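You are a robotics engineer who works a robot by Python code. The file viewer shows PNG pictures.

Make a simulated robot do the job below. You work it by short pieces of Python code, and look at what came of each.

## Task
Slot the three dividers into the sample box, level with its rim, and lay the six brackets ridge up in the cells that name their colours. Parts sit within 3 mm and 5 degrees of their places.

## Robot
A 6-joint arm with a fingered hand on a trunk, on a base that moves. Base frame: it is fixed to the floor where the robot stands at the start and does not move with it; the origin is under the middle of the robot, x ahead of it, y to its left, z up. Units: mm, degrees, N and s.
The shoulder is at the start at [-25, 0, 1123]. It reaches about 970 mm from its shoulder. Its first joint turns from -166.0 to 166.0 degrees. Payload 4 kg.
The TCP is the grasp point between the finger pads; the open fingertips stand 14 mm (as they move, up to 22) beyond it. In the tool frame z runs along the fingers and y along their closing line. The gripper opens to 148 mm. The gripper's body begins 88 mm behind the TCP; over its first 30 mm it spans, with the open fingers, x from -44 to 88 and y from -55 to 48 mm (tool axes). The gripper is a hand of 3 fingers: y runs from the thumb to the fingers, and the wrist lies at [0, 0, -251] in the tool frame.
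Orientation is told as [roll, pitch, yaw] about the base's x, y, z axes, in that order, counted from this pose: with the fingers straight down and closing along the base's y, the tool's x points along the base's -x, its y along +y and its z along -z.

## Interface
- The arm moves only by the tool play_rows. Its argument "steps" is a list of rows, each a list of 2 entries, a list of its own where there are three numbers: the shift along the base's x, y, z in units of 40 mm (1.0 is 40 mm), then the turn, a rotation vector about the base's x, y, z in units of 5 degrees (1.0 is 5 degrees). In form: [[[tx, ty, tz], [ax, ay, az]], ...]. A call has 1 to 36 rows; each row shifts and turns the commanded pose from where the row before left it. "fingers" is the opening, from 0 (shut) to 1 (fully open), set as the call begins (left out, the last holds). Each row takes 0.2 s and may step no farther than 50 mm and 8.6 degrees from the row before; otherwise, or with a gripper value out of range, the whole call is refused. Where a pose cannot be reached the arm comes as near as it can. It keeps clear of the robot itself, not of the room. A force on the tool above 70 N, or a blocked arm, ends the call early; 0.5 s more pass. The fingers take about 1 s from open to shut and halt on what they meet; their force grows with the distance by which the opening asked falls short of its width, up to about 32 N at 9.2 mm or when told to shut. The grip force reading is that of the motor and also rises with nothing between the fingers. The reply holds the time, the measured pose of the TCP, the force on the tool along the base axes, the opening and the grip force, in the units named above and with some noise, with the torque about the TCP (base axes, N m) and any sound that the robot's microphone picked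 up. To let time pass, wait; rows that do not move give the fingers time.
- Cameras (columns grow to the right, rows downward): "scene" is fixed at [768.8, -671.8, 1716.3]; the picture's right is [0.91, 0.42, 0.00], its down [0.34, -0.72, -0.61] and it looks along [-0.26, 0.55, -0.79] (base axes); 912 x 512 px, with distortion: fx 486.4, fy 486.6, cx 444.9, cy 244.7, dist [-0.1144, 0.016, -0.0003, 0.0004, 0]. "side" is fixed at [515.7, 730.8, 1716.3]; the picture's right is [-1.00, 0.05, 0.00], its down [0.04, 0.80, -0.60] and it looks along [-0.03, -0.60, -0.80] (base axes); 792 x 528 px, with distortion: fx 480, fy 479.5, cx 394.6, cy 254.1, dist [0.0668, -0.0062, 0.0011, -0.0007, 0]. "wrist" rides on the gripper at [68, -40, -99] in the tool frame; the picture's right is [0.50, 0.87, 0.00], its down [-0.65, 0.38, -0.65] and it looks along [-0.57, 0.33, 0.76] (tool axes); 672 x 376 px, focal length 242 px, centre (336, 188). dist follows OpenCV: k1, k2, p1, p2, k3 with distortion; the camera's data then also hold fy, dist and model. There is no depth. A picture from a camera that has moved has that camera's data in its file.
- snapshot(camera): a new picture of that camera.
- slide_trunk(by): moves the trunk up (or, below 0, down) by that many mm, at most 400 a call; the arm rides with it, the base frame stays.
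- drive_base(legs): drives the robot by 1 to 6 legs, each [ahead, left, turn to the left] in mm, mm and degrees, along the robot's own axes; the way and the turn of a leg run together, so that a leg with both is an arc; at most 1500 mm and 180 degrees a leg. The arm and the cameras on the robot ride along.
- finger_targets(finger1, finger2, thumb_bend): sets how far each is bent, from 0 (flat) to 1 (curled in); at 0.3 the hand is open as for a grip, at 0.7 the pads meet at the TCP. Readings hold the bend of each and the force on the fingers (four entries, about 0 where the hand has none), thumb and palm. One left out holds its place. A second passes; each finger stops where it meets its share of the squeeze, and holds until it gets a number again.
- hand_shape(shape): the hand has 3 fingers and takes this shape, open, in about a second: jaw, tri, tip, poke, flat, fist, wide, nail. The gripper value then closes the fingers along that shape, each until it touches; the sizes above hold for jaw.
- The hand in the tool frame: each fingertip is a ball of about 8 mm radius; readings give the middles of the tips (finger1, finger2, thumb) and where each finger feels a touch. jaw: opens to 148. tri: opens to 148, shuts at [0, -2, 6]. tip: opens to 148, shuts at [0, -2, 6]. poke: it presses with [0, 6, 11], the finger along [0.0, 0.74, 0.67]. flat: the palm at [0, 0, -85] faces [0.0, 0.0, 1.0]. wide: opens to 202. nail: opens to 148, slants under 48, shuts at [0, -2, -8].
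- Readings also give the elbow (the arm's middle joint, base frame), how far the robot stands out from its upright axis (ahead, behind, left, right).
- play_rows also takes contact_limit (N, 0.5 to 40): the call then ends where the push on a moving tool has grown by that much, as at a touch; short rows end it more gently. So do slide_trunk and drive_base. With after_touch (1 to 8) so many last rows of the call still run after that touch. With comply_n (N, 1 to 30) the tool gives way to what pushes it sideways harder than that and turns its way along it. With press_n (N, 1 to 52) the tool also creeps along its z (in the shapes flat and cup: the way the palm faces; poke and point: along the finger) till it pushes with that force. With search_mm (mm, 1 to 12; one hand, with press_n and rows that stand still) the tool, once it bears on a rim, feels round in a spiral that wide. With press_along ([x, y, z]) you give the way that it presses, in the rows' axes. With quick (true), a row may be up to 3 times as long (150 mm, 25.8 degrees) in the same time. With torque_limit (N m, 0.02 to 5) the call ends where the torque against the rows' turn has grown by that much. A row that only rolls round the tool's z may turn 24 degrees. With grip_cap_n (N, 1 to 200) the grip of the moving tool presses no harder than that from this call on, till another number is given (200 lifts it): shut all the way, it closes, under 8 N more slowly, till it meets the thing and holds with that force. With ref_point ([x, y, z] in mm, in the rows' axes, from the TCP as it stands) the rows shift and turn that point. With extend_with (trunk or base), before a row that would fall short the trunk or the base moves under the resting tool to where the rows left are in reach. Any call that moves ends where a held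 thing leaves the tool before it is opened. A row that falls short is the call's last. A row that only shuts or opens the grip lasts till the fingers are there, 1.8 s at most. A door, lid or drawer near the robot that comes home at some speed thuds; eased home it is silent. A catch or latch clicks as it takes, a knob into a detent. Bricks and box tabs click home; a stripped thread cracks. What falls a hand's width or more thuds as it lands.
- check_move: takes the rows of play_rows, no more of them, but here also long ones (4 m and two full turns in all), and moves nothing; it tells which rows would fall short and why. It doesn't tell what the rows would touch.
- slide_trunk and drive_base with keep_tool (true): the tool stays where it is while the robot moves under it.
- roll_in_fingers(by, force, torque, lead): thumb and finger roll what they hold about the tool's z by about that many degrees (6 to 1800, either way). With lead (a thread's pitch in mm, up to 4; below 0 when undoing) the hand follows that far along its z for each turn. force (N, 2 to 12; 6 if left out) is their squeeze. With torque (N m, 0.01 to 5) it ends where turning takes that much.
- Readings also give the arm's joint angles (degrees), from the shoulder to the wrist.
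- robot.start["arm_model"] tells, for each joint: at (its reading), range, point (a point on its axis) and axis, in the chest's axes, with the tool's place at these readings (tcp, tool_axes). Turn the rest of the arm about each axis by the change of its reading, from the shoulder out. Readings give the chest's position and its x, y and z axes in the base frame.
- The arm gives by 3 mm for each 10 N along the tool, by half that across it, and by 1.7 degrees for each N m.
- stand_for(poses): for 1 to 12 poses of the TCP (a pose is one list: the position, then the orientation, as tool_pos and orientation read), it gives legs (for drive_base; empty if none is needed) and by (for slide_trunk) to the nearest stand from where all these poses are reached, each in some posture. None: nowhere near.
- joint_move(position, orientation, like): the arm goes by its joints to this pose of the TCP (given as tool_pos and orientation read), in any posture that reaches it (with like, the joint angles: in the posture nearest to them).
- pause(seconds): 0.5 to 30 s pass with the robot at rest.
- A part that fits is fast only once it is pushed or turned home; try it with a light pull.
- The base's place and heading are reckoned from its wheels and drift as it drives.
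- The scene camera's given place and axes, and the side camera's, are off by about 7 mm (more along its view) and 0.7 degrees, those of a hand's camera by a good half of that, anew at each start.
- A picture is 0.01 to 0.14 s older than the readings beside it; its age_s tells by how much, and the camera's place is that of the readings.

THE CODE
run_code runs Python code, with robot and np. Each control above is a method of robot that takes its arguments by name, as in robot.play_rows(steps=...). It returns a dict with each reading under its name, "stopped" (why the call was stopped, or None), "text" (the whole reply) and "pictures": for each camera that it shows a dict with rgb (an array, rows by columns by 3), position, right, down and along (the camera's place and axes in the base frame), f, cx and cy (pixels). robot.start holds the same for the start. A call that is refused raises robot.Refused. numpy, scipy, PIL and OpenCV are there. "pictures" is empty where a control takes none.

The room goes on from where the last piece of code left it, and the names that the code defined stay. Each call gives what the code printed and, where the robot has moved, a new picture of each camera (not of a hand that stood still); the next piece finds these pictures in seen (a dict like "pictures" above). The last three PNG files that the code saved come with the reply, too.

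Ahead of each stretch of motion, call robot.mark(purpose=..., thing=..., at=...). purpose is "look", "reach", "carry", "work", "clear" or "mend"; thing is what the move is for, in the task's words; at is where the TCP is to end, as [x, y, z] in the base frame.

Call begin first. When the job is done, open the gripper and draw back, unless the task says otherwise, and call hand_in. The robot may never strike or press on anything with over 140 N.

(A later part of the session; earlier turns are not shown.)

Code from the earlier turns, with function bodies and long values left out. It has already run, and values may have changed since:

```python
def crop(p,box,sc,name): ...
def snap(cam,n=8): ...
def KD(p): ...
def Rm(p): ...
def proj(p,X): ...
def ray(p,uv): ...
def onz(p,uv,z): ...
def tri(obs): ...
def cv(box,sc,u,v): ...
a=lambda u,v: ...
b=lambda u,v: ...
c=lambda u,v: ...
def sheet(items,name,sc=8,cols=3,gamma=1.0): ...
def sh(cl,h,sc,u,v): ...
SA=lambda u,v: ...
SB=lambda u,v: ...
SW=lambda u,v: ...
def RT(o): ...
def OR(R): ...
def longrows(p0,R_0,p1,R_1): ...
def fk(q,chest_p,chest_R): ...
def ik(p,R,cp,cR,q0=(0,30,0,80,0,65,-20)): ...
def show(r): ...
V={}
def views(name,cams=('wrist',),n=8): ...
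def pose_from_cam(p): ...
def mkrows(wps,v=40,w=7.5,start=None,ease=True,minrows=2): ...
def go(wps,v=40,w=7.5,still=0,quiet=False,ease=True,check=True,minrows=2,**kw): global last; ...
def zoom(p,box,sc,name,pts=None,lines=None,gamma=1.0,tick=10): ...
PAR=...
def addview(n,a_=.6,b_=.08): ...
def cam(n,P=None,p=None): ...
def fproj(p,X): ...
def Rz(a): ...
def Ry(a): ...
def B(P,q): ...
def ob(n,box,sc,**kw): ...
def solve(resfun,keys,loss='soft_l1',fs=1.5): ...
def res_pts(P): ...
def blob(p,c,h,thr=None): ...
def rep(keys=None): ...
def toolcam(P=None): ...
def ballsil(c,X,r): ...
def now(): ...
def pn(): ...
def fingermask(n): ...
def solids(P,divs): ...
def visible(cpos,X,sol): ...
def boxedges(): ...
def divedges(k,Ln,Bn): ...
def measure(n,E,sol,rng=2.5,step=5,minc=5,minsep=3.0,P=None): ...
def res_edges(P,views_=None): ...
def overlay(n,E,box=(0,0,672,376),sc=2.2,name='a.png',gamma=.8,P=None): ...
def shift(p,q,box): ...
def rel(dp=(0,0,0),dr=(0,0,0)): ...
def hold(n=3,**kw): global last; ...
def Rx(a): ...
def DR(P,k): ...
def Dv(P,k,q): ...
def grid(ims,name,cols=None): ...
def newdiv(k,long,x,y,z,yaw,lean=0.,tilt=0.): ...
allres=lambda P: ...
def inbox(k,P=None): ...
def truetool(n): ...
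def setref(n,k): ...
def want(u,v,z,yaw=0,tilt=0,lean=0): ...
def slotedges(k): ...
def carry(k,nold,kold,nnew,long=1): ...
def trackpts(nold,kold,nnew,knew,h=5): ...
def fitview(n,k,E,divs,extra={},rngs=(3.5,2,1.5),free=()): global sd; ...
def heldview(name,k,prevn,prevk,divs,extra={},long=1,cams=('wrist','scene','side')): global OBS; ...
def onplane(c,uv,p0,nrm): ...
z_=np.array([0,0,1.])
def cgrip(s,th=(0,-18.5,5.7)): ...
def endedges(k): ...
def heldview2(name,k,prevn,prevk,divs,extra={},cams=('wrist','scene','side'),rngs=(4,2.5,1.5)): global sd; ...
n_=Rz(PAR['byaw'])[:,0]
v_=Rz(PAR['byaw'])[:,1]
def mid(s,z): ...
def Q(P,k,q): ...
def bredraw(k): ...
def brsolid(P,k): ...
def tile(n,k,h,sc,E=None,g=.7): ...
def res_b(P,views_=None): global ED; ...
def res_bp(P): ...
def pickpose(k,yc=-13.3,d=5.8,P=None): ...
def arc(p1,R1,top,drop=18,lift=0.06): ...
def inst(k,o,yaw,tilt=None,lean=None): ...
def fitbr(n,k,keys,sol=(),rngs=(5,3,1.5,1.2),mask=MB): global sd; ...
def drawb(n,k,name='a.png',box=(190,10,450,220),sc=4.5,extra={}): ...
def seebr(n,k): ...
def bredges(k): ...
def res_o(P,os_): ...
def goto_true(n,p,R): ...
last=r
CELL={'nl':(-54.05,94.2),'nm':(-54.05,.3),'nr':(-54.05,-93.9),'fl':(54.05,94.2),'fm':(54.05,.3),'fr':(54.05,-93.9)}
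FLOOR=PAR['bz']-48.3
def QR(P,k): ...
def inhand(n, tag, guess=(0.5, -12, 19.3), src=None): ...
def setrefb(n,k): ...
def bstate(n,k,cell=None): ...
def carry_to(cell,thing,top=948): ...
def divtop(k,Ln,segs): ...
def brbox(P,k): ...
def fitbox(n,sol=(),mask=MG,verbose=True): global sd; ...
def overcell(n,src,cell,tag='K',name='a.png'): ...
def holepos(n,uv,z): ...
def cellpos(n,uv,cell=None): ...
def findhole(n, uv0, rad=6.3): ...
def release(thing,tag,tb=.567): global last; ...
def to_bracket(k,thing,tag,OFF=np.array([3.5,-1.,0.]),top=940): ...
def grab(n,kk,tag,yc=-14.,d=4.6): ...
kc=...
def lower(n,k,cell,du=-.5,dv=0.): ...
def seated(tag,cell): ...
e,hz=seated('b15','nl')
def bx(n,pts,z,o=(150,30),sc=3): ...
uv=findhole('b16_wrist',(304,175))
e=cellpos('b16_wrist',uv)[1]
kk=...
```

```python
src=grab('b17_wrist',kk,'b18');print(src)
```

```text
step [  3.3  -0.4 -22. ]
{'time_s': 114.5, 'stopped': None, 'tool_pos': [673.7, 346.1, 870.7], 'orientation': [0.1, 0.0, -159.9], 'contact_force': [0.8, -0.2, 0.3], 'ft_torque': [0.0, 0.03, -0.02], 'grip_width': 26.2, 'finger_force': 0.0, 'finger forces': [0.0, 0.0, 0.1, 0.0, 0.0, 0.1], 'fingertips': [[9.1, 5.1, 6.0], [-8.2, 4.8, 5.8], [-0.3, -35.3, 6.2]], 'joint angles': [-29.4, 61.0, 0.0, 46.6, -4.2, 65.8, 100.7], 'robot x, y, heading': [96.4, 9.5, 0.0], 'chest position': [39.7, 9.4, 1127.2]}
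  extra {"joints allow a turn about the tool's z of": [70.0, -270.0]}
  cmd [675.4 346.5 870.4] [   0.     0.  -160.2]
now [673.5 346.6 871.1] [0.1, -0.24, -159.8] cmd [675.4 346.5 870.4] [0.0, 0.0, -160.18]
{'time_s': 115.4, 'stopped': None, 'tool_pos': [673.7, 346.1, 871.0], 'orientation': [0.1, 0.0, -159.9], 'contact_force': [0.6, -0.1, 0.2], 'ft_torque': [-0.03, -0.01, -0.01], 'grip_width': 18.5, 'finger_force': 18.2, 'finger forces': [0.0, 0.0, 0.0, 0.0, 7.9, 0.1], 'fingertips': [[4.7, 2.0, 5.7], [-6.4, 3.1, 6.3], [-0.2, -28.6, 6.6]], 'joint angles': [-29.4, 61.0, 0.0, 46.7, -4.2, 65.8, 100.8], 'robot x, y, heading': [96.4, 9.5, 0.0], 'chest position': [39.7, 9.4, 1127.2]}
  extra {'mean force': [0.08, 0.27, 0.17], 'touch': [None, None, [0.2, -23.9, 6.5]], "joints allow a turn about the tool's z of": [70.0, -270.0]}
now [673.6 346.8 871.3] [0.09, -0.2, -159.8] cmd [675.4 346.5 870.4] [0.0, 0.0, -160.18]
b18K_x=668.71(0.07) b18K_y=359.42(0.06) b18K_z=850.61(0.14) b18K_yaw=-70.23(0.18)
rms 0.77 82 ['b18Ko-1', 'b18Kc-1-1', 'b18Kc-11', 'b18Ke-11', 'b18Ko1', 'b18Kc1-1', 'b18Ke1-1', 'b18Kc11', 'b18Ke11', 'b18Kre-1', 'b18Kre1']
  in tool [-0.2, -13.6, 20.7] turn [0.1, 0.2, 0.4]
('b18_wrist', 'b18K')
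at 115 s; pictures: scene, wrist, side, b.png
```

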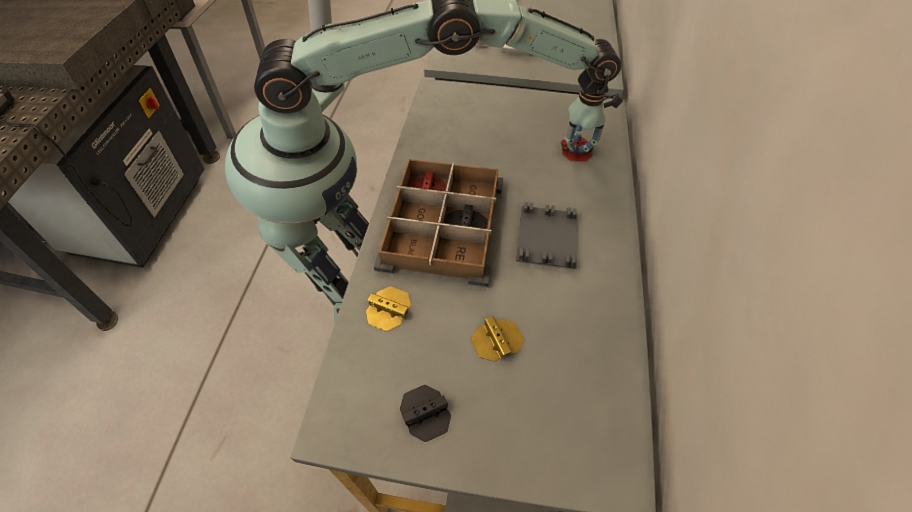

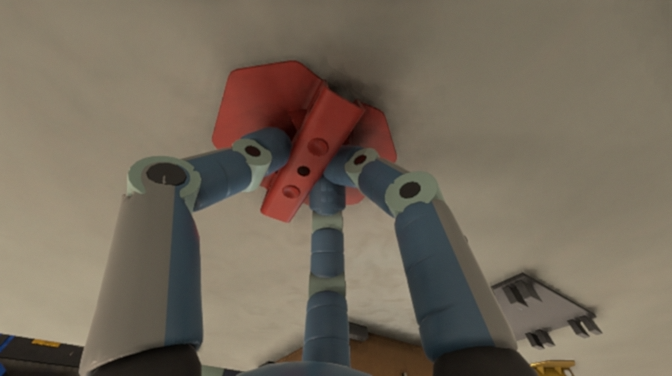

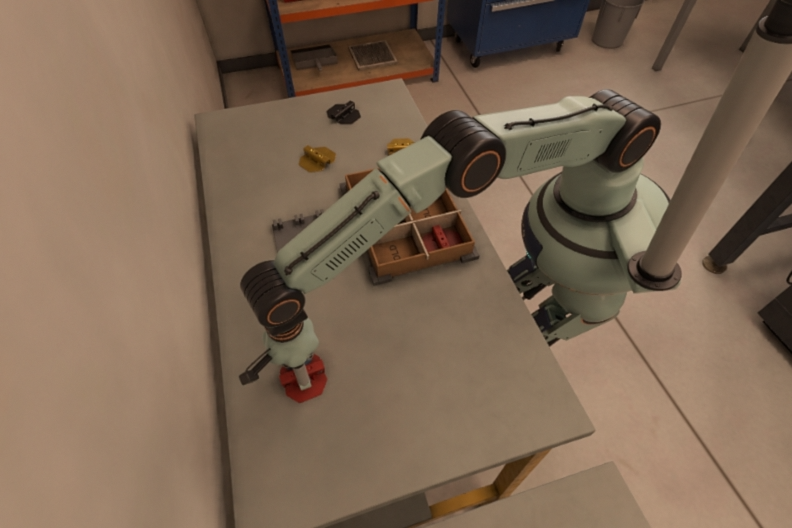

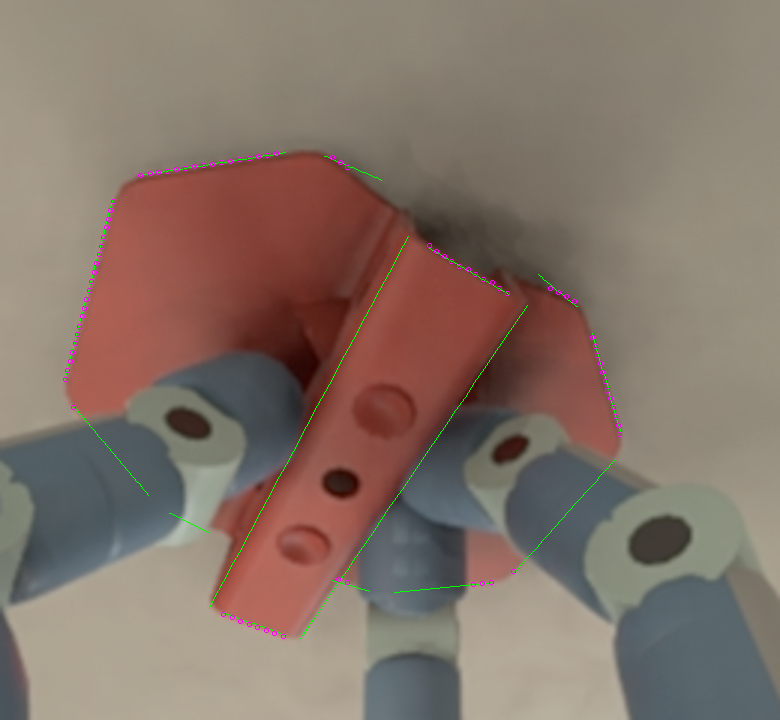

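```python
import re
cell='fr';carry_to(cell,'red bracket',top=950); views('b19',('wrist',),6); kc=overcell('b19_wrist',src,cell)
```

```text
{'time_s': 119.7, 'stopped': None, 'tool_pos': [542.4, -89.6, 930.1], 'orientation': [-0.2, 0.0, -75.0], 'contact_force': [-0.9, 0.2, -1.2], 'ft_torque': [-0.03, -0.04, -0.03], 'grip_width': 19.3, 'finger_force': 17.7, 'finger forces': [0.0, 0.1, 0.0, 0.0, 16.2, 0.0], 'fingertips': [[4.7, 2.0, 5.7], [-4.6, 1.8, 4.3], [-0.1, -28.3, 4.6]], 'joint angles': [12.3, 24.4, 0.0, 107.6, 2.5, 40.6, -29.0], 'robot x, y, heading': [96.4, 9.5, 0.0], 'chest position': [39.7, 9.4, 1127.2]}
  extra {'mean force': [0.12, -0.45, -0.79], 'touch': [None, None, [0.3, -23.3, 5.1]], "joints allow a turn about the tool's z of": [200.0, -140.0]}
  cmd [545.2 -92.  929.6] [  0.    0.  -75.4]
now [542.  -88.6 931.4] [-0.05, 0.08, -75.02] cmd [545.2 -92.  929.6] [0.0, 0.0, -75.41]
b19_wrist_0=1.69(0.28) b19_wrist_1=-2.88(0.25) b19_wrist_2=-0.24(0.16) b19_wrist_3=0.14(0.10) b19_wrist_4=-0.10(0.10) b19_wrist_5=-0.03(0.07)
box rms 0.21 246
b19K_x=530.97(0.08) b19K_y=-95.11(0.11) b19K_z=910.99(0.18) b19K_yaw=14.38(0.28) b19K_tilt=-0.80(0.18) b19K_lean=0.26(0.30)
rms 0.55 79 ['b19Ko-1', 'b19Kc-1-1', 'b19Kc-11', 'b19Ke-11', 'b19Ko1', 'b19Kc1-1', 'b19Kc11', 'b19Ke11', 'b19Kre-1', 'b19Kre1']
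  in tool [-0.4, -13.4, 20.1] turn [0.3, -1.0, 0.6]
  from cell centre [0.71, 0.19, 58.52] yaw -0.17 tilt -0.8 lean 0.26
at 120 s; pictures: scene, wrist, side, a.png
```

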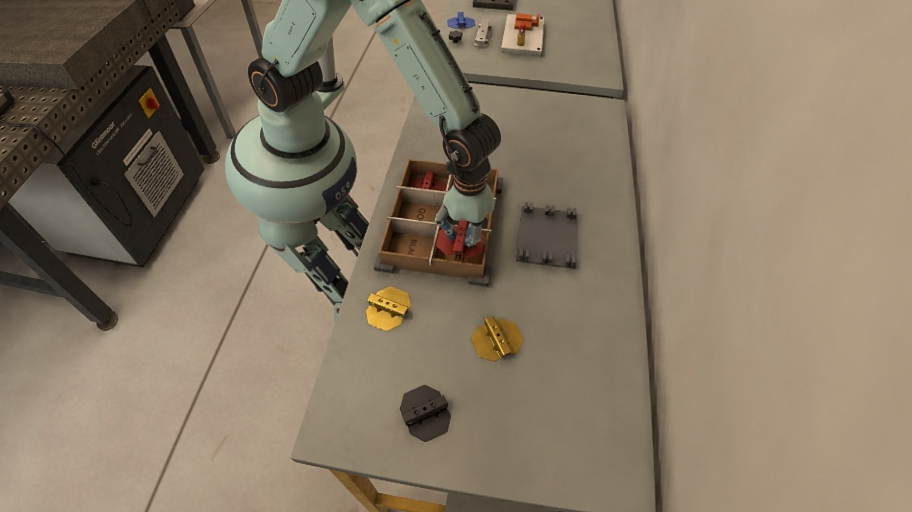

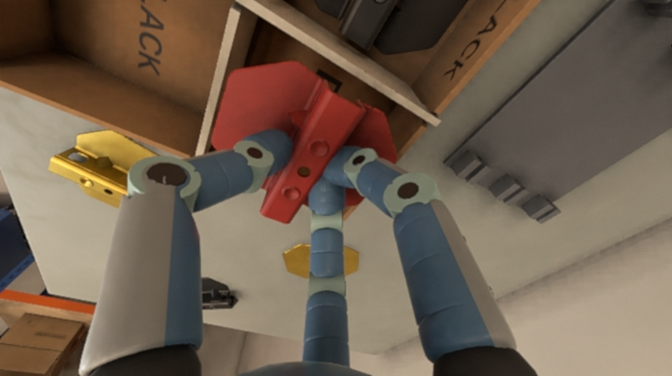

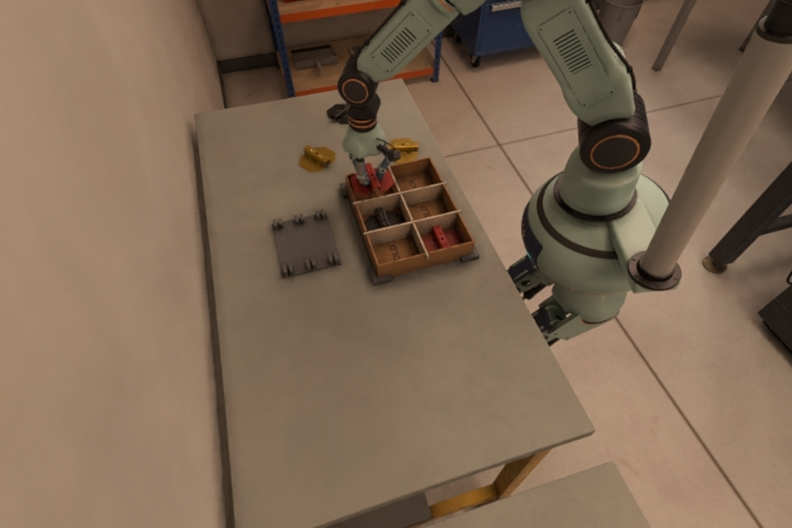

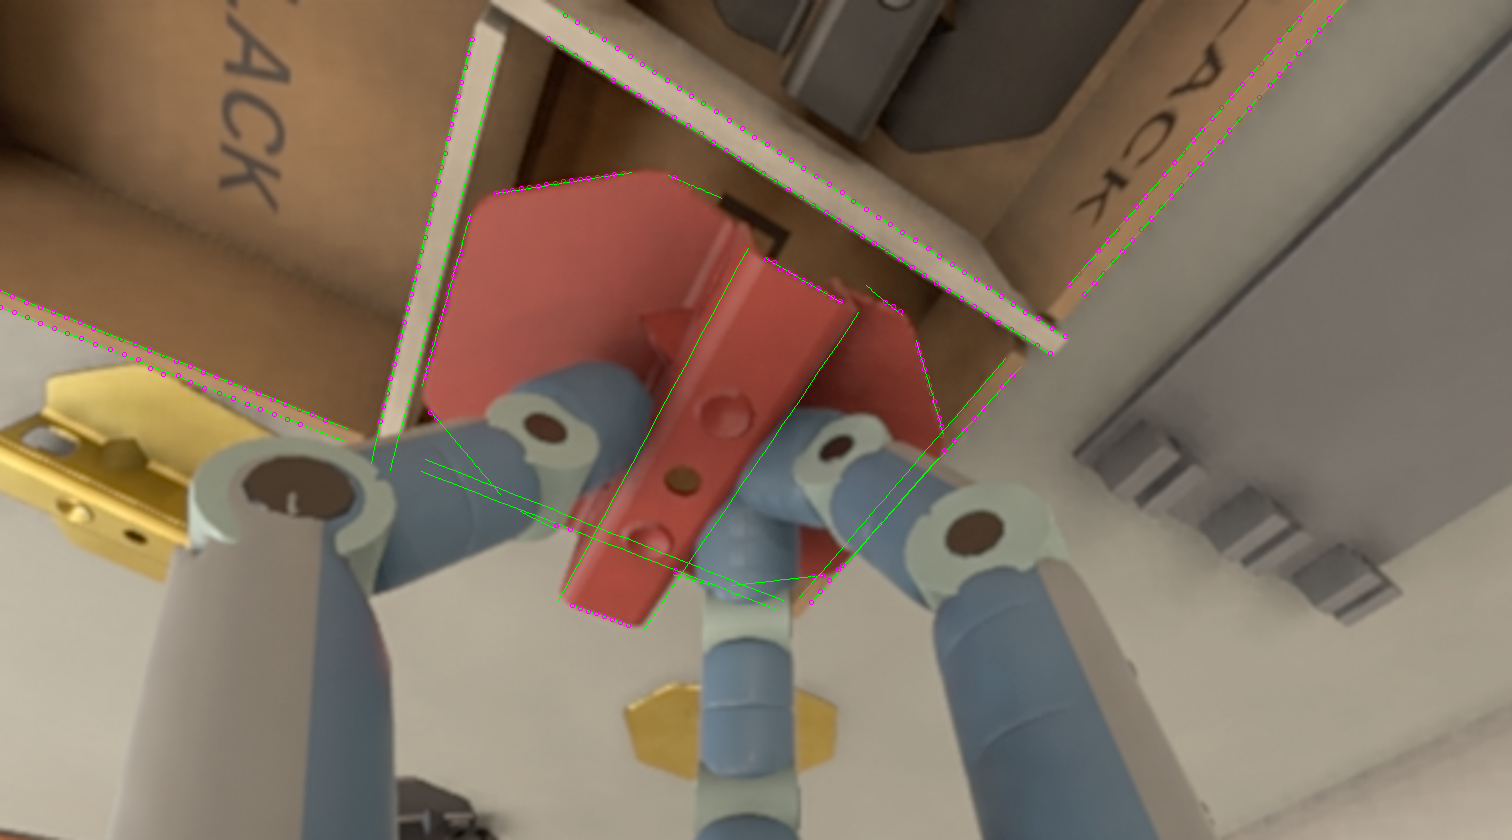

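```python
lower('b19_wrist',kc,cell,du=0.,dv=.2); e,hz=seated('b20',cell)
```

```text
{'time_s': 123.0, 'stopped': "stopped in row 13: the force on the tool changed by as much as was asked; the commanded pose now lies on the row's line, as far along as the tool got", 'tool_pos': [543.8, -90.4, 874.2], 'orientation': [-0.3, 0.0, -75.1], 'contact_force': [1.0, -0.4, -0.8], 'ft_torque': [0.02, -0.01, 0.01], 'grip_width': 19.3, 'finger_force': 18.1, 'finger forces': [0.0, 0.1, 0.0, 0.1, 16.6, 0.1], 'fingertips': [[4.7, 2.0, 5.7], [-4.6, 1.8, 4.3], [-0.1, -28.3, 4.6]], 'joint angles': [12.2, 30.9, 0.0, 108.2, 2.8, 33.5, -29.4], 'robot x, y, heading': [96.4, 9.5, 0.0], 'chest position': [39.6, 9.3, 1127.2]}
  extra {'touch': [None, None, [-0.3, -22.0, 5.2]], "joints allow a turn about the tool's z of": [200.0, -140.0], 'stopped in row 13': "the force on the tool changed by as much as was asked; the commanded pose now lies on the row's line, as far along as the tool got"}
  cmd [543.8 -90.4 874.2] [ -0.3  -0.  -75.1]
now [542.4 -91.  872.5] [-0.17, -0.04, -75.09] cmd [543.8 -90.4 874.2] [-0.3, -0.0, -75.1]
b20_wrist_0=1.33(0.10) b20_wrist_1=-2.00(0.08) b20_wrist_2=1.57(0.06) b20_wrist_3=0.26(0.04) b20_wrist_4=-0.11(0.05) b20_wrist_5=0.07(0.05)
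box rms 0.26 344
hole [303.2 171.5] fr [0.7, -2.43] tcp over floor 21.49
at 123 s; pictures: scene, wrist, side, a.png
```

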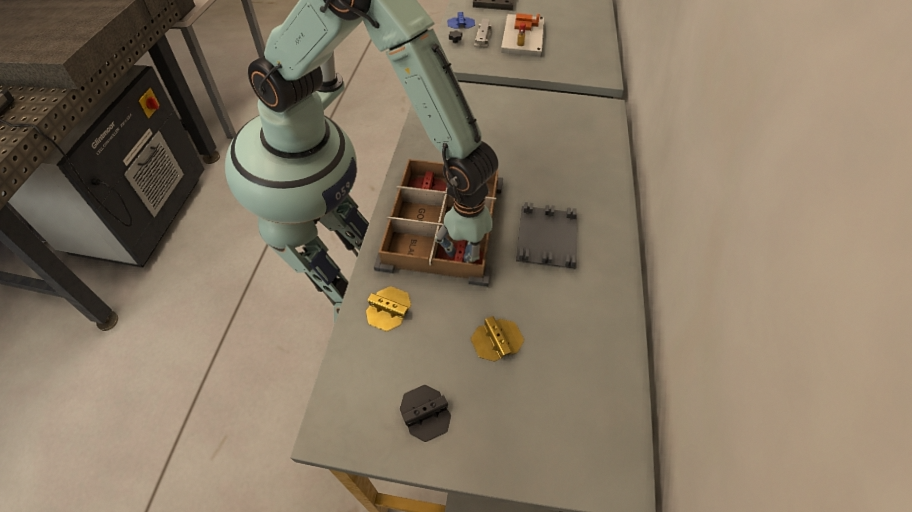

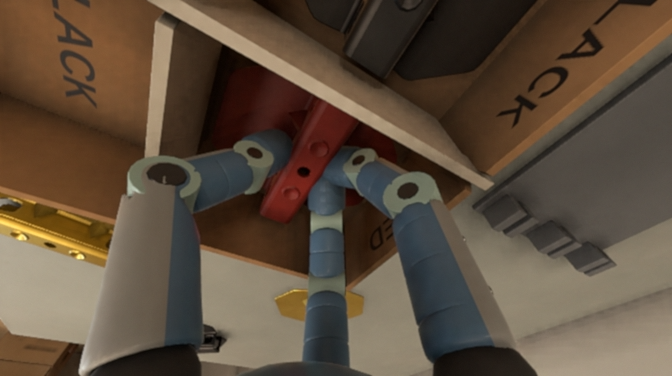

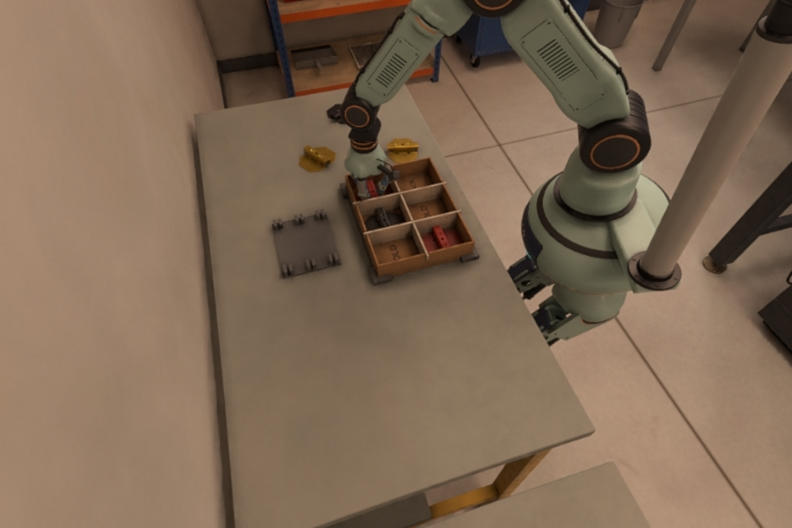

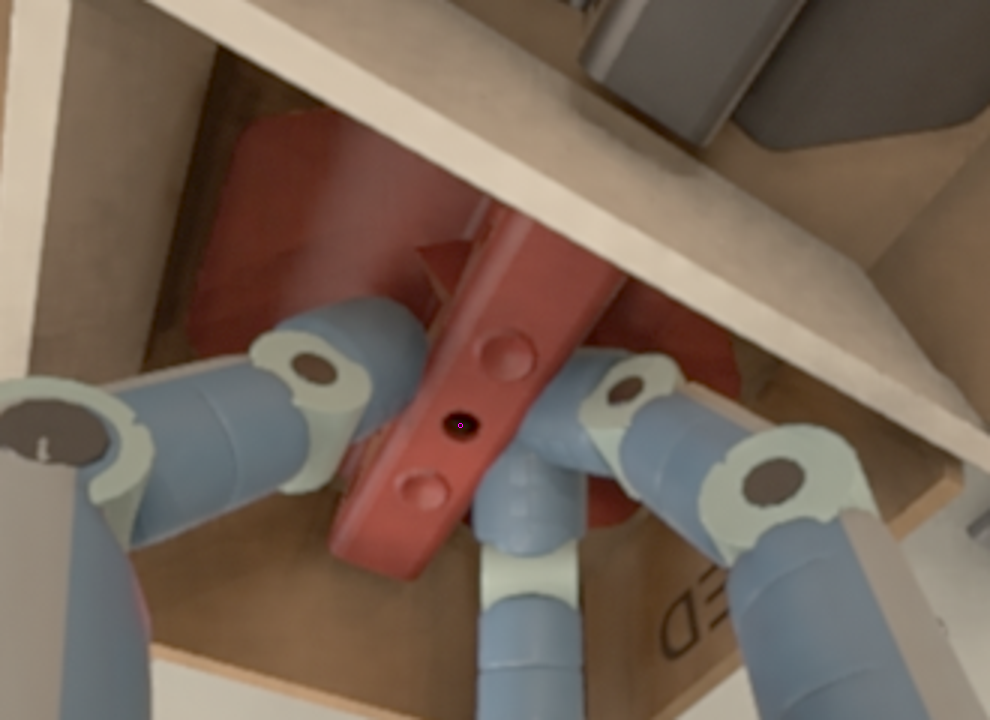

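```python
k=inhand('b20_wrist','K',src=('b19_wrist',kc));bstate('b20_wrist',k,cell)
print(findhole('b19_wrist',(303,175)),findhole('b18_wrist',(303,175)))
```

```text
in tool [-0.4, -13.4, 20.1] turn [0.3, -1.0, 0.6]
  from cell centre [0.54, -1.04, 1.4] yaw -0.13 tilt -0.8 lean 0.33
[303.5 171.5] [303.2 170.8]
at 123 s; pictures: none, as the robot has not moved
```

```python
go([rel(n_*.2+v_*1.2-z_*1.5)],v=1,ease=False,contact_limit=4);pn()
e,hz=seated('b21',cell);k=inhand('b21_wrist','K',src=('b19_wrist',kc));bstate('b21_wrist',k,cell)
```

```text
{'time_s': 124.2, 'stopped': "stopped in row 2: the force on the tool changed by as much as was asked; the commanded pose now lies on the row's line, as far along as the tool got", 'tool_pos': [542.9, -91.3, 872.9], 'orientation': [-0.3, 0.0, -75.1], 'contact_force': [0.2, -0.5, 1.5], 'ft_torque': [0.0, -0.02, 0.02], 'grip_width': 19.3, 'finger_force': 17.6, 'finger forces': [0.1, 0.1, 0.0, 0.0, 16.9, 0.0], 'fingertips': [[4.7, 2.0, 5.7], [-4.6, 1.8, 4.3], [-0.1, -28.3, 4.6]], 'joint angles': [12.2, 30.9, 0.0, 108.3, 2.8, 33.5, -29.3], 'robot x, y, heading': [96.4, 9.5, 0.0], 'chest position': [39.6, 9.3, 1127.2]}
  extra {'touch': [None, None, [-0.2, -23.2, 5.6]], "joints allow a turn about the tool's z of": [200.0, -140.0], 'stopped in row 2': "the force on the tool changed by as much as was asked; the commanded pose now lies on the row's line, as far along as the tool got"}
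  cmd [542.9 -91.3 872.9] [ -0.3  -0.  -75.1]
now [543.4 -91.1 874. ] [-0.12, -0.15, -75.12] cmd [542.9 -91.3 872.9] [-0.3, -0.0, -75.1]
b21_wrist_0=0.13(0.10) b21_wrist_1=-1.49(0.08) b21_wrist_2=0.12(0.06) b21_wrist_3=0.34(0.04) b21_wrist_4=-0.04(0.05) b21_wrist_5=0.11(0.05)
box rms 0.28 345
hole [303.  171.8] fr [0.49, -1.9] tcp over floor 21.36
  in tool [-0.4, -13.4, 20.1] turn [0.3, -1.0, 0.6]
  from cell centre [0.4, -0.39, 1.27] yaw -0.13 tilt -0.81 lean 0.33
at 124 s; pictures: scene, wrist, side, a.png
```

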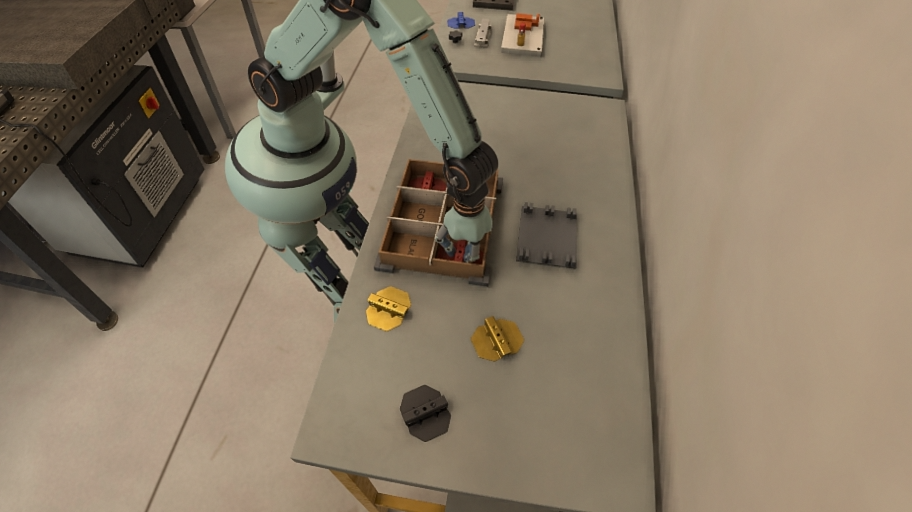

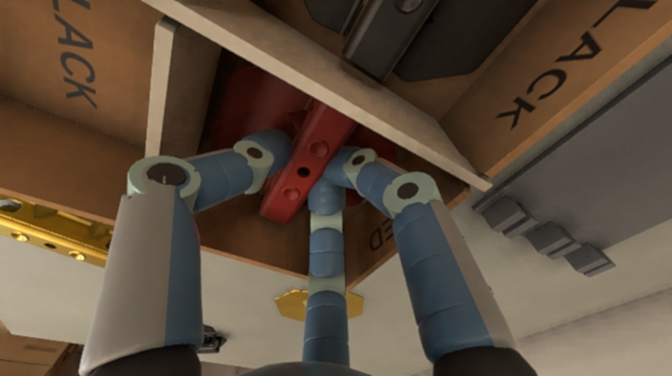

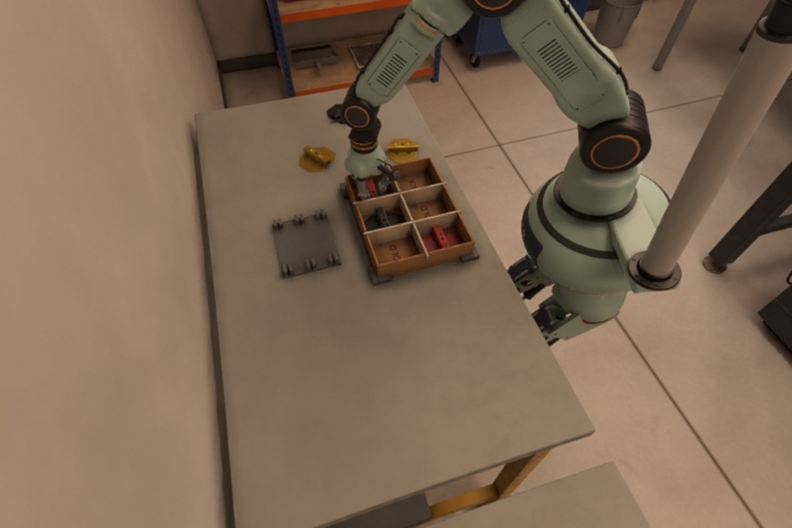

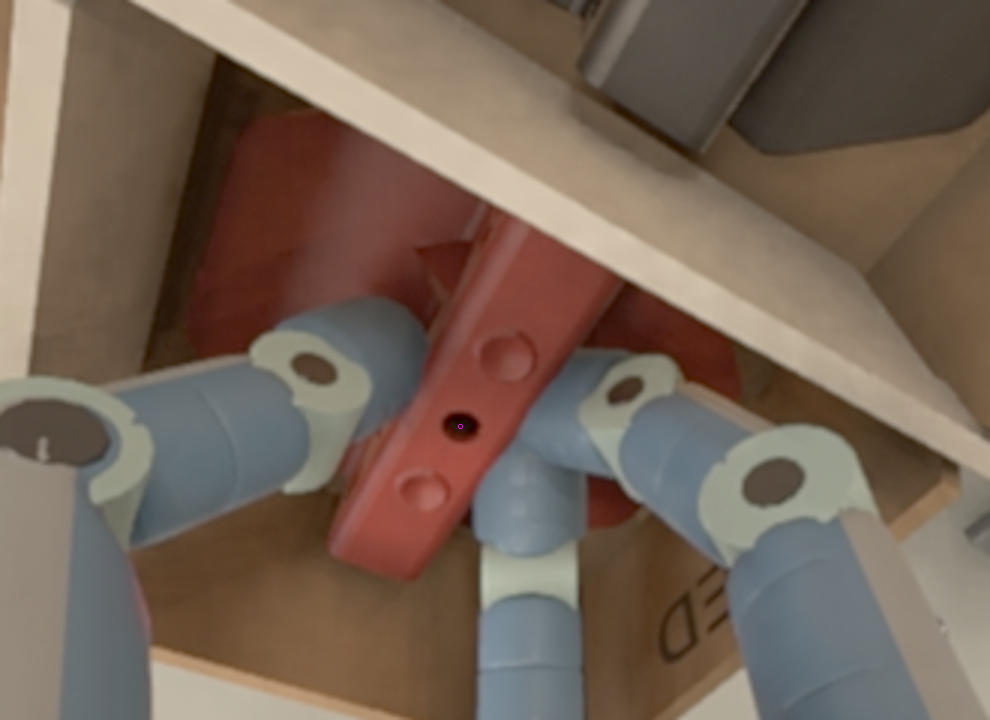

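```python
release('red bracket','b22',.555)
```

```text
{'time_s': 125.2, 'stopped': None, 'tool_pos': [542.8, -91.2, 872.6], 'orientation': [-0.3, 0.0, -75.1], 'contact_force': [-0.1, 0.6, -0.5], 'ft_torque': [0.0, -0.01, 0.03], 'grip_width': 26.1, 'finger_force': 0.0, 'finger forces': [0.1, 0.0, 0.0, 0.0, 0.0, 0.0], 'fingertips': [[9.2, 5.5, 5.8], [-8.2, 5.3, 5.2], [0.7, -36.4, 6.7]], 'joint angles': [12.2, 30.9, 0.0, 108.3, 2.8, 33.4, -29.3], 'robot x, y, heading': [96.4, 9.5, 0.0], 'chest position': [39.7, 9.4, 1127.2]}
  extra {'mean force': [-0.05, -0.39, 0.46]}
[0.69, 0.69, 0.55]
b22_wrist_0=0.33(0.10) b22_wrist_1=-1.43(0.08) b22_wrist_2=0.06(0.06) b22_wrist_3=0.34(0.04) b22_wrist_4=-0.04(0.05) b22_wrist_5=0.14(0.05)
box rms 0.3 343
hole [300.5 171. ] ('fr', [-0.62, -1.75])
at 125 s; pictures: scene, wrist, side, b.png
```

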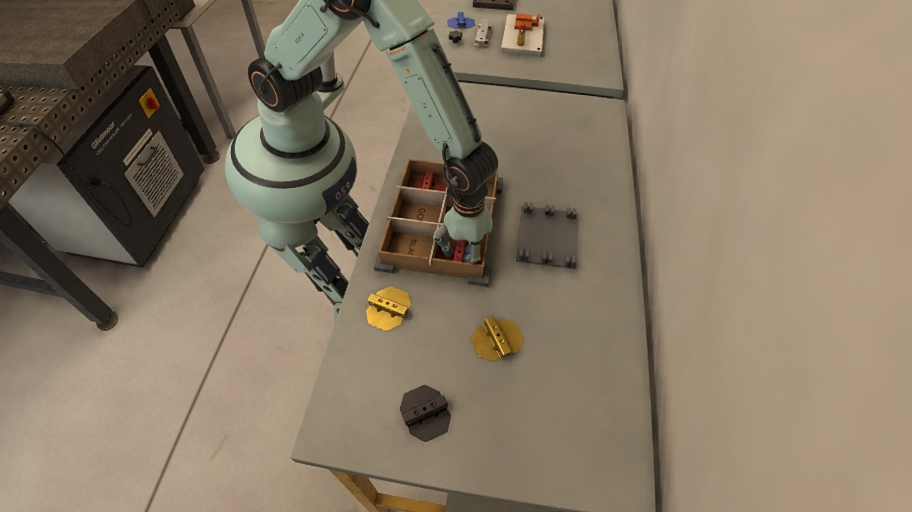

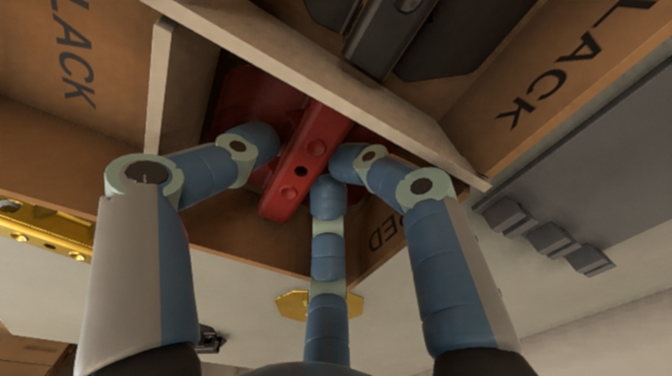

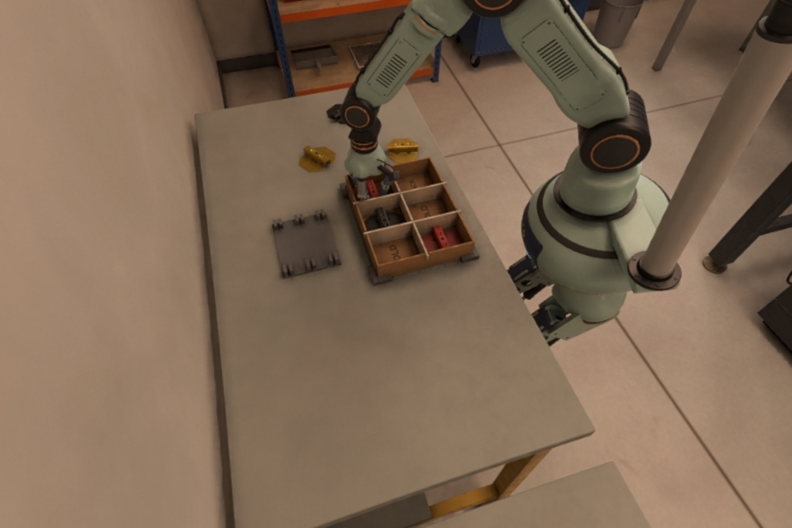

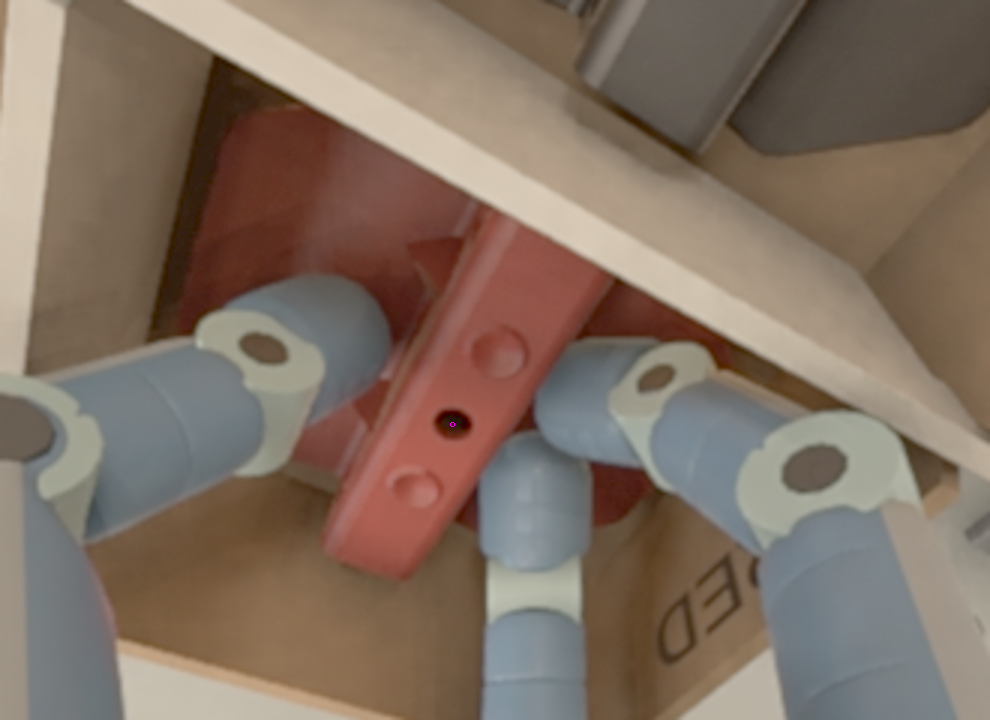

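```python
kk=to_bracket('black1','black bracket','b23',OFF=np.array([1.,-1,0]))
```

```text
up None [-0.5, 0.5, -0.4] [[9.2, 5.5, 5.8], [-8.2, 5.3, 5.2], [-0.2, -35.7, 6.2]]
{'time_s': 129.4, 'stopped': None, 'tool_pos': [619.3, -441.8, 892.6], 'orientation': [0.4, 0.1, -130.8], 'contact_force': [0.5, 0.5, 0.3], 'ft_torque': [0.01, 0.02, 0.02], 'grip_width': 26.2, 'finger_force': 0.1, 'finger forces': [0.0, 0.0, 0.1, 0.0, 0.0, 0.0], 'fingertips': [[9.2, 5.5, 5.8], [-8.2, 5.3, 5.2], [-0.2, -35.7, 6.2]], 'joint angles': [39.9, 65.5, 0.0, 35.3, 5.3, 72.8, -0.3], 'robot x, y, heading': [96.4, 9.5, 0.0], 'chest position': [39.7, 9.4, 1127.3]}
  extra {'mean force': [-0.07, -0.13, -0.07], "joints allow a turn about the tool's z of": [170.0, -170.0]}
  cmd [ 617.9 -440.8  892.4] [   0.    0. -131.]
now [ 618.6 -441.3  891.3] [0.43, 0.01, -131.01] cmd [ 617.9 -440.8  892.4] [0.0, 0.0, -131.03]
b23black1_x=609.13(0.08) b23black1_y=-430.32(0.06) b23black1_z=849.71(0.21) b23black1_yaw=-40.69(0.22)
rms 0.8 68 ['b23black1o-1', 'b23black1c-1-1', 'b23black1c-11', 'b23black1e-11', 'b23black1o1', 'b23black1e1-1', 'b23black1c11', 'b23black1e11', 'b23black1re-1', 'b23black1re1']
ridge top centre in tool [  2.  -14.5  21.7]
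at 129 s; pictures: scene, wrist, side, a.png
```

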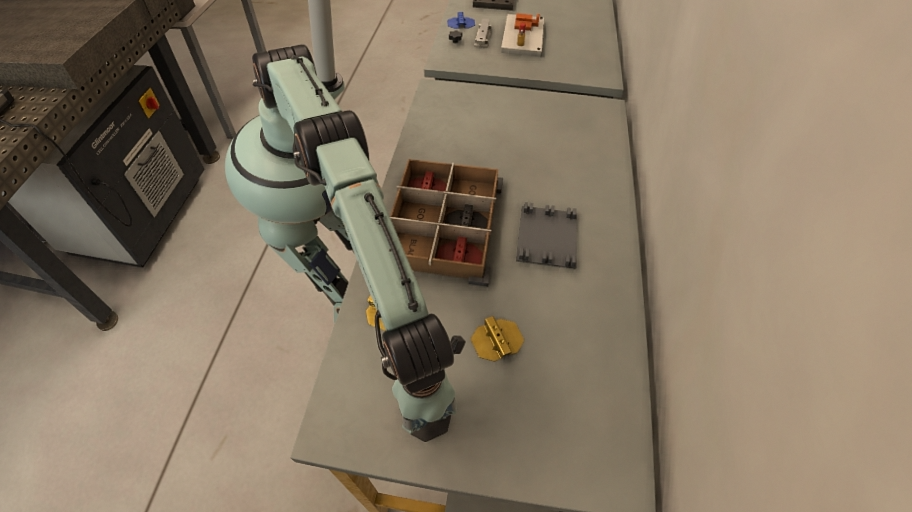

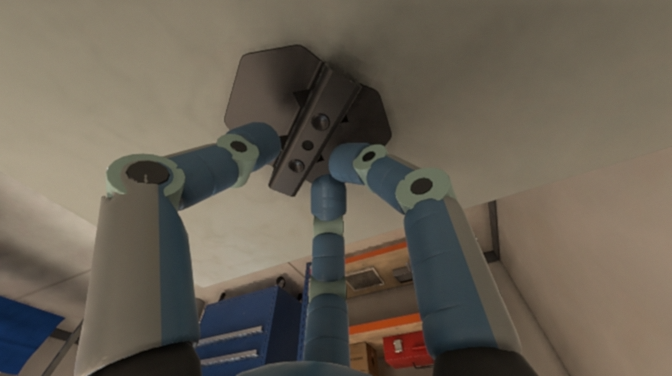

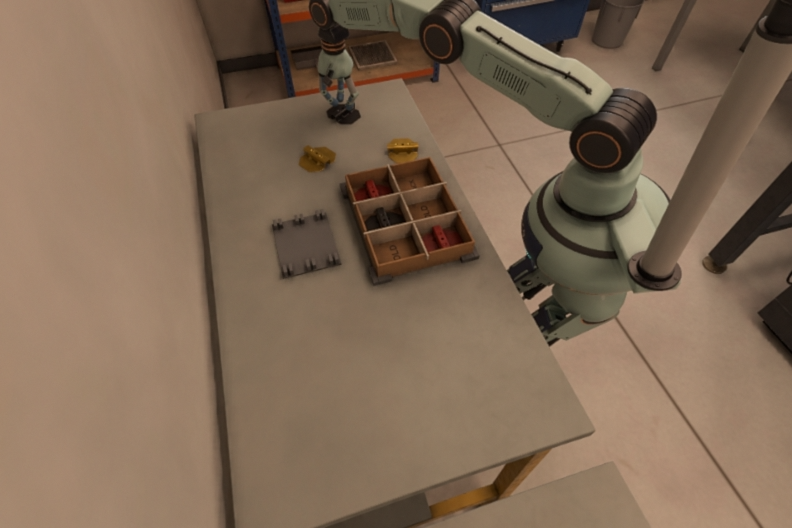

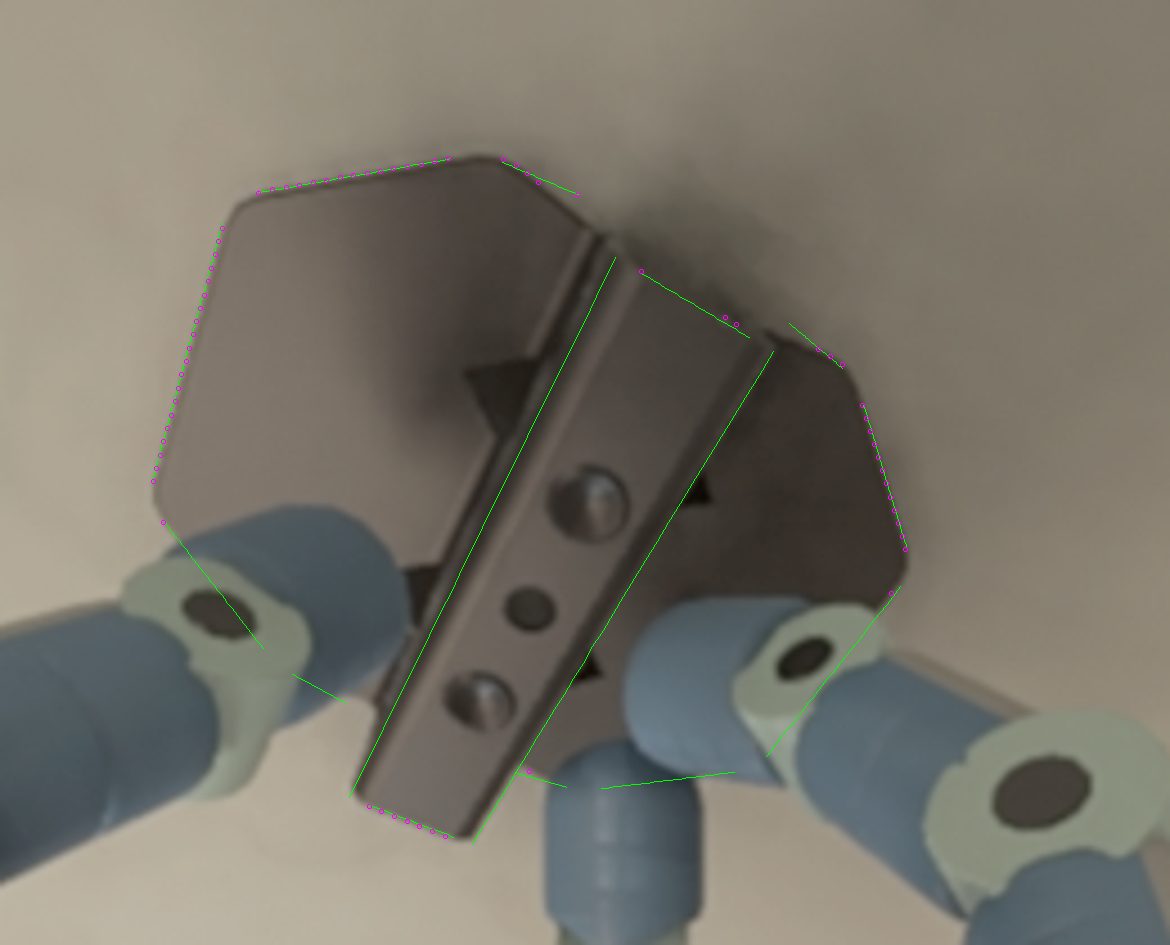

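```python
src=grab('b23_wrist',kk,'b24');print(src)
```

```text
step [  1.1   1.8 -20.9]
{'time_s': 130.6, 'stopped': None, 'tool_pos': [620.0, -438.3, 870.6], 'orientation': [0.5, 0.1, -130.7], 'contact_force': [-0.1, 0.1, 0.3], 'ft_torque': [-0.01, 0.0, -0.01], 'grip_width': 26.2, 'finger_force': 0.0, 'finger forces': [0.2, 0.1, 0.0, 0.1, 0.0, 0.1], 'fingertips': [[9.2, 5.5, 5.8], [-8.2, 5.3, 5.2], [-0.2, -35.7, 6.2]], 'joint angles': [39.6, 66.5, 0.0, 36.6, 5.3, 70.4, -0.2], 'robot x, y, heading': [96.4, 9.5, 0.0], 'chest position': [39.7, 9.3, 1127.2]}
  extra {"joints allow a turn about the tool's z of": [170.0, -170.0]}
  cmd [ 619.  -438.9  871.5] [   0.     0.  -130.7]
now [ 619.1 -438.2  871.3] [0.44, 0.09, -130.81] cmd [ 619.  -438.9  871.5] [0.0, 0.0, -130.7]
{'time_s': 131.5, 'stopped': None, 'tool_pos': [620.1, -439.4, 871.5], 'orientation': [0.5, 0.1, -130.7], 'contact_force': [0.1, -0.4, 1.1], 'ft_torque': [0.0, 0.0, 0.0], 'grip_width': 20.2, 'finger_force': 16.2, 'finger forces': [0.0, 0.0, 0.1, 0.0, 0.6, 0.0], 'fingertips': [[6.8, 2.7, 6.4], [-6.2, 3.6, 6.8], [-0.5, -31.1, 6.5]], 'joint angles': [39.6, 66.5, 0.0, 36.7, 5.3, 70.4, -0.2], 'robot x, y, heading': [96.4, 9.5, 0.0], 'chest position': [39.6, 9.4, 1127.2]}
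  extra {'mean force': [0.32, -0.2, -0.14], 'touch': [None, None, [0.4, -23.2, 5.5]], "joints allow a turn about the tool's z of": [170.0, -170.0]}
now [ 618.6 -437.5  870.6] [0.5, 0.04, -130.88] cmd [ 619.  -438.9  871.5] [0.0, 0.0, -130.7]
b24K_x=608.02(0.07) b24K_y=-428.75(0.06) b24K_z=849.07(0.16) b24K_yaw=-40.68(0.19)
rms 0.88 73 ['b24Ko-1', 'b24Kc-1-1', 'b24Kc-11', 'b24Ke-11', 'b24Ko1', 'b24Kc1-1', 'b24Ke1-1', 'b24Kc11', 'b24Ke11', 'b24Kre-1', 'b24Kre1']
  in tool [-0.4, -13.9, 21.4] turn [0.5, -0.0, -0.2]
('b24_wrist', 'b24K')
at 131 s; pictures: scene, wrist, side, b.png
```

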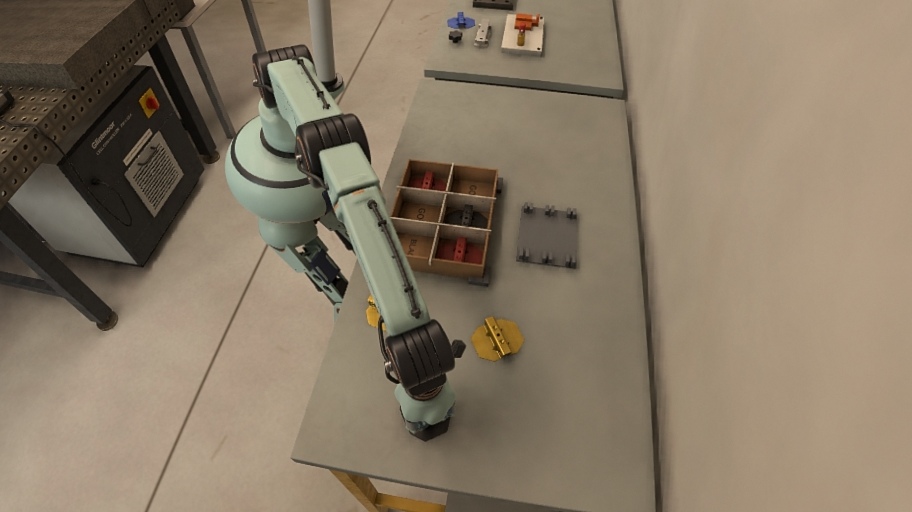

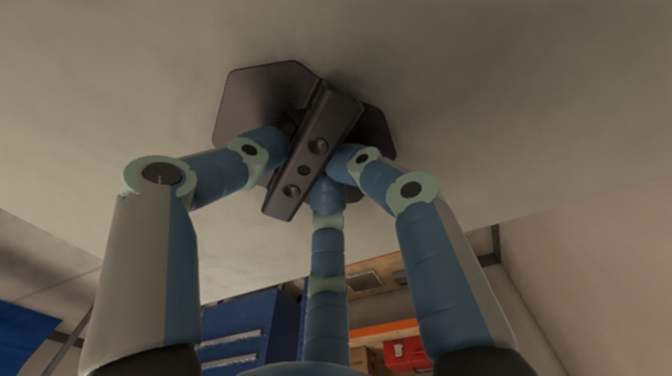

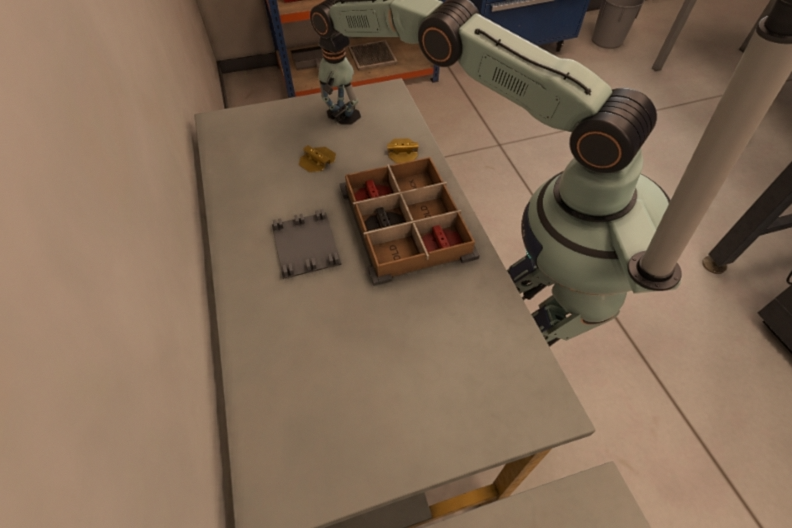

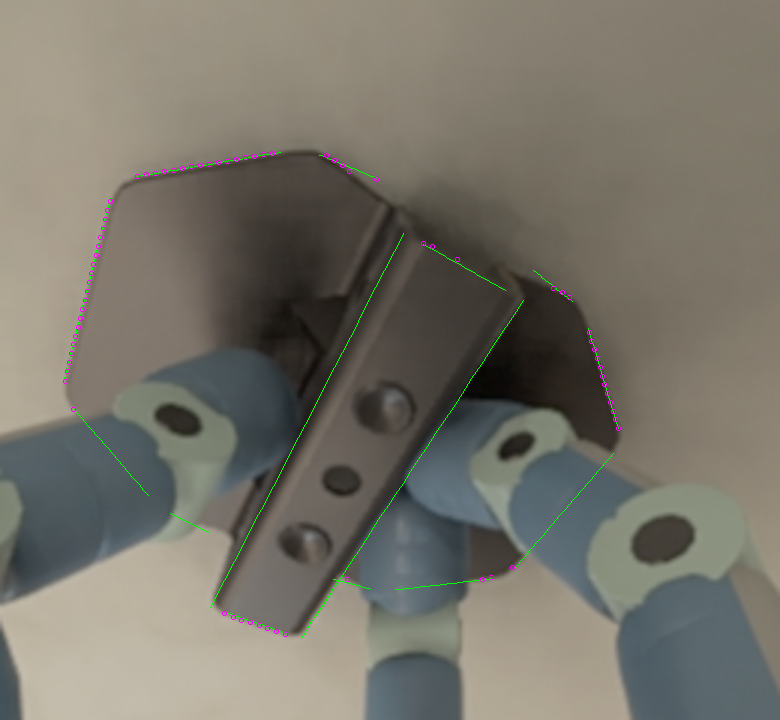

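```python
cell='nr';carry_to(cell,'black bracket',top=945); views('b25',('wrist',),6); kc=overcell('b25_wrist',src,cell)
```

```text
{'time_s': 135.2, 'stopped': None, 'tool_pos': [439.4, -121.4, 930.7], 'orientation': [0.5, 0.1, -75.2], 'contact_force': [0.2, -0.9, -1.7], 'ft_torque': [-0.01, 0.01, -0.03], 'grip_width': 20.4, 'finger_force': 18.1, 'finger forces': [0.1, 0.1, 0.0, 0.1, 15.0, 0.0], 'fingertips': [[5.9, 1.7, 5.6], [-4.4, 2.9, 5.6], [-0.1, -29.6, 5.4]], 'joint angles': [20.5, 14.8, 0.0, 126.0, 5.7, 31.7, -40.1], 'robot x, y, heading': [96.4, 9.5, 0.0], 'chest position': [39.8, 9.2, 1127.2]}
  extra {'mean force': [-0.1, 0.0, -1.55], 'touch': [None, None, [0.2, -24.0, 5.0]], "joints allow a turn about the tool's z of": [210.0, -130.0]}
  cmd [ 439.3 -120.3  932.2] [  0.    0.  -75.5]
now [ 439.3 -122.4  932.1] [0.5, -0.03, -75.19] cmd [ 439.3 -120.3  932.2] [0.0, 0.0, -75.47]
b25_wrist_0=1.49(0.14) b25_wrist_1=-0.99(0.18) b25_wrist_2=-0.55(0.14) b25_wrist_3=0.19(0.07) b25_wrist_4=0.12(0.05) b25_wrist_5=0.03(0.04)
box rms 0.3 302
b25K_x=427.80(0.08) b25K_y=-127.49(0.10) b25K_z=910.11(0.18) b25K_yaw=14.08(0.32) b25K_tilt=-0.75(0.26) b25K_lean=1.23(0.37)
rms 0.47 74 ['b25Ko-1', 'b25Kc-1-1', 'b25Kc-11', 'b25Ke-11', 'b25Ko1', 'b25Kc1-1', 'b25Kc11', 'b25Ke11', 'b25Kre-1', 'b25Kre1']
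  in tool [-1.1, -13.7, 21.0] turn [1.7, -0.9, 0.8]
  from cell centre [0.82, -5.24, 57.65] yaw -0.47 tilt -0.75 lean 1.23
at 135 s; pictures: scene, wrist, side, a.png
```

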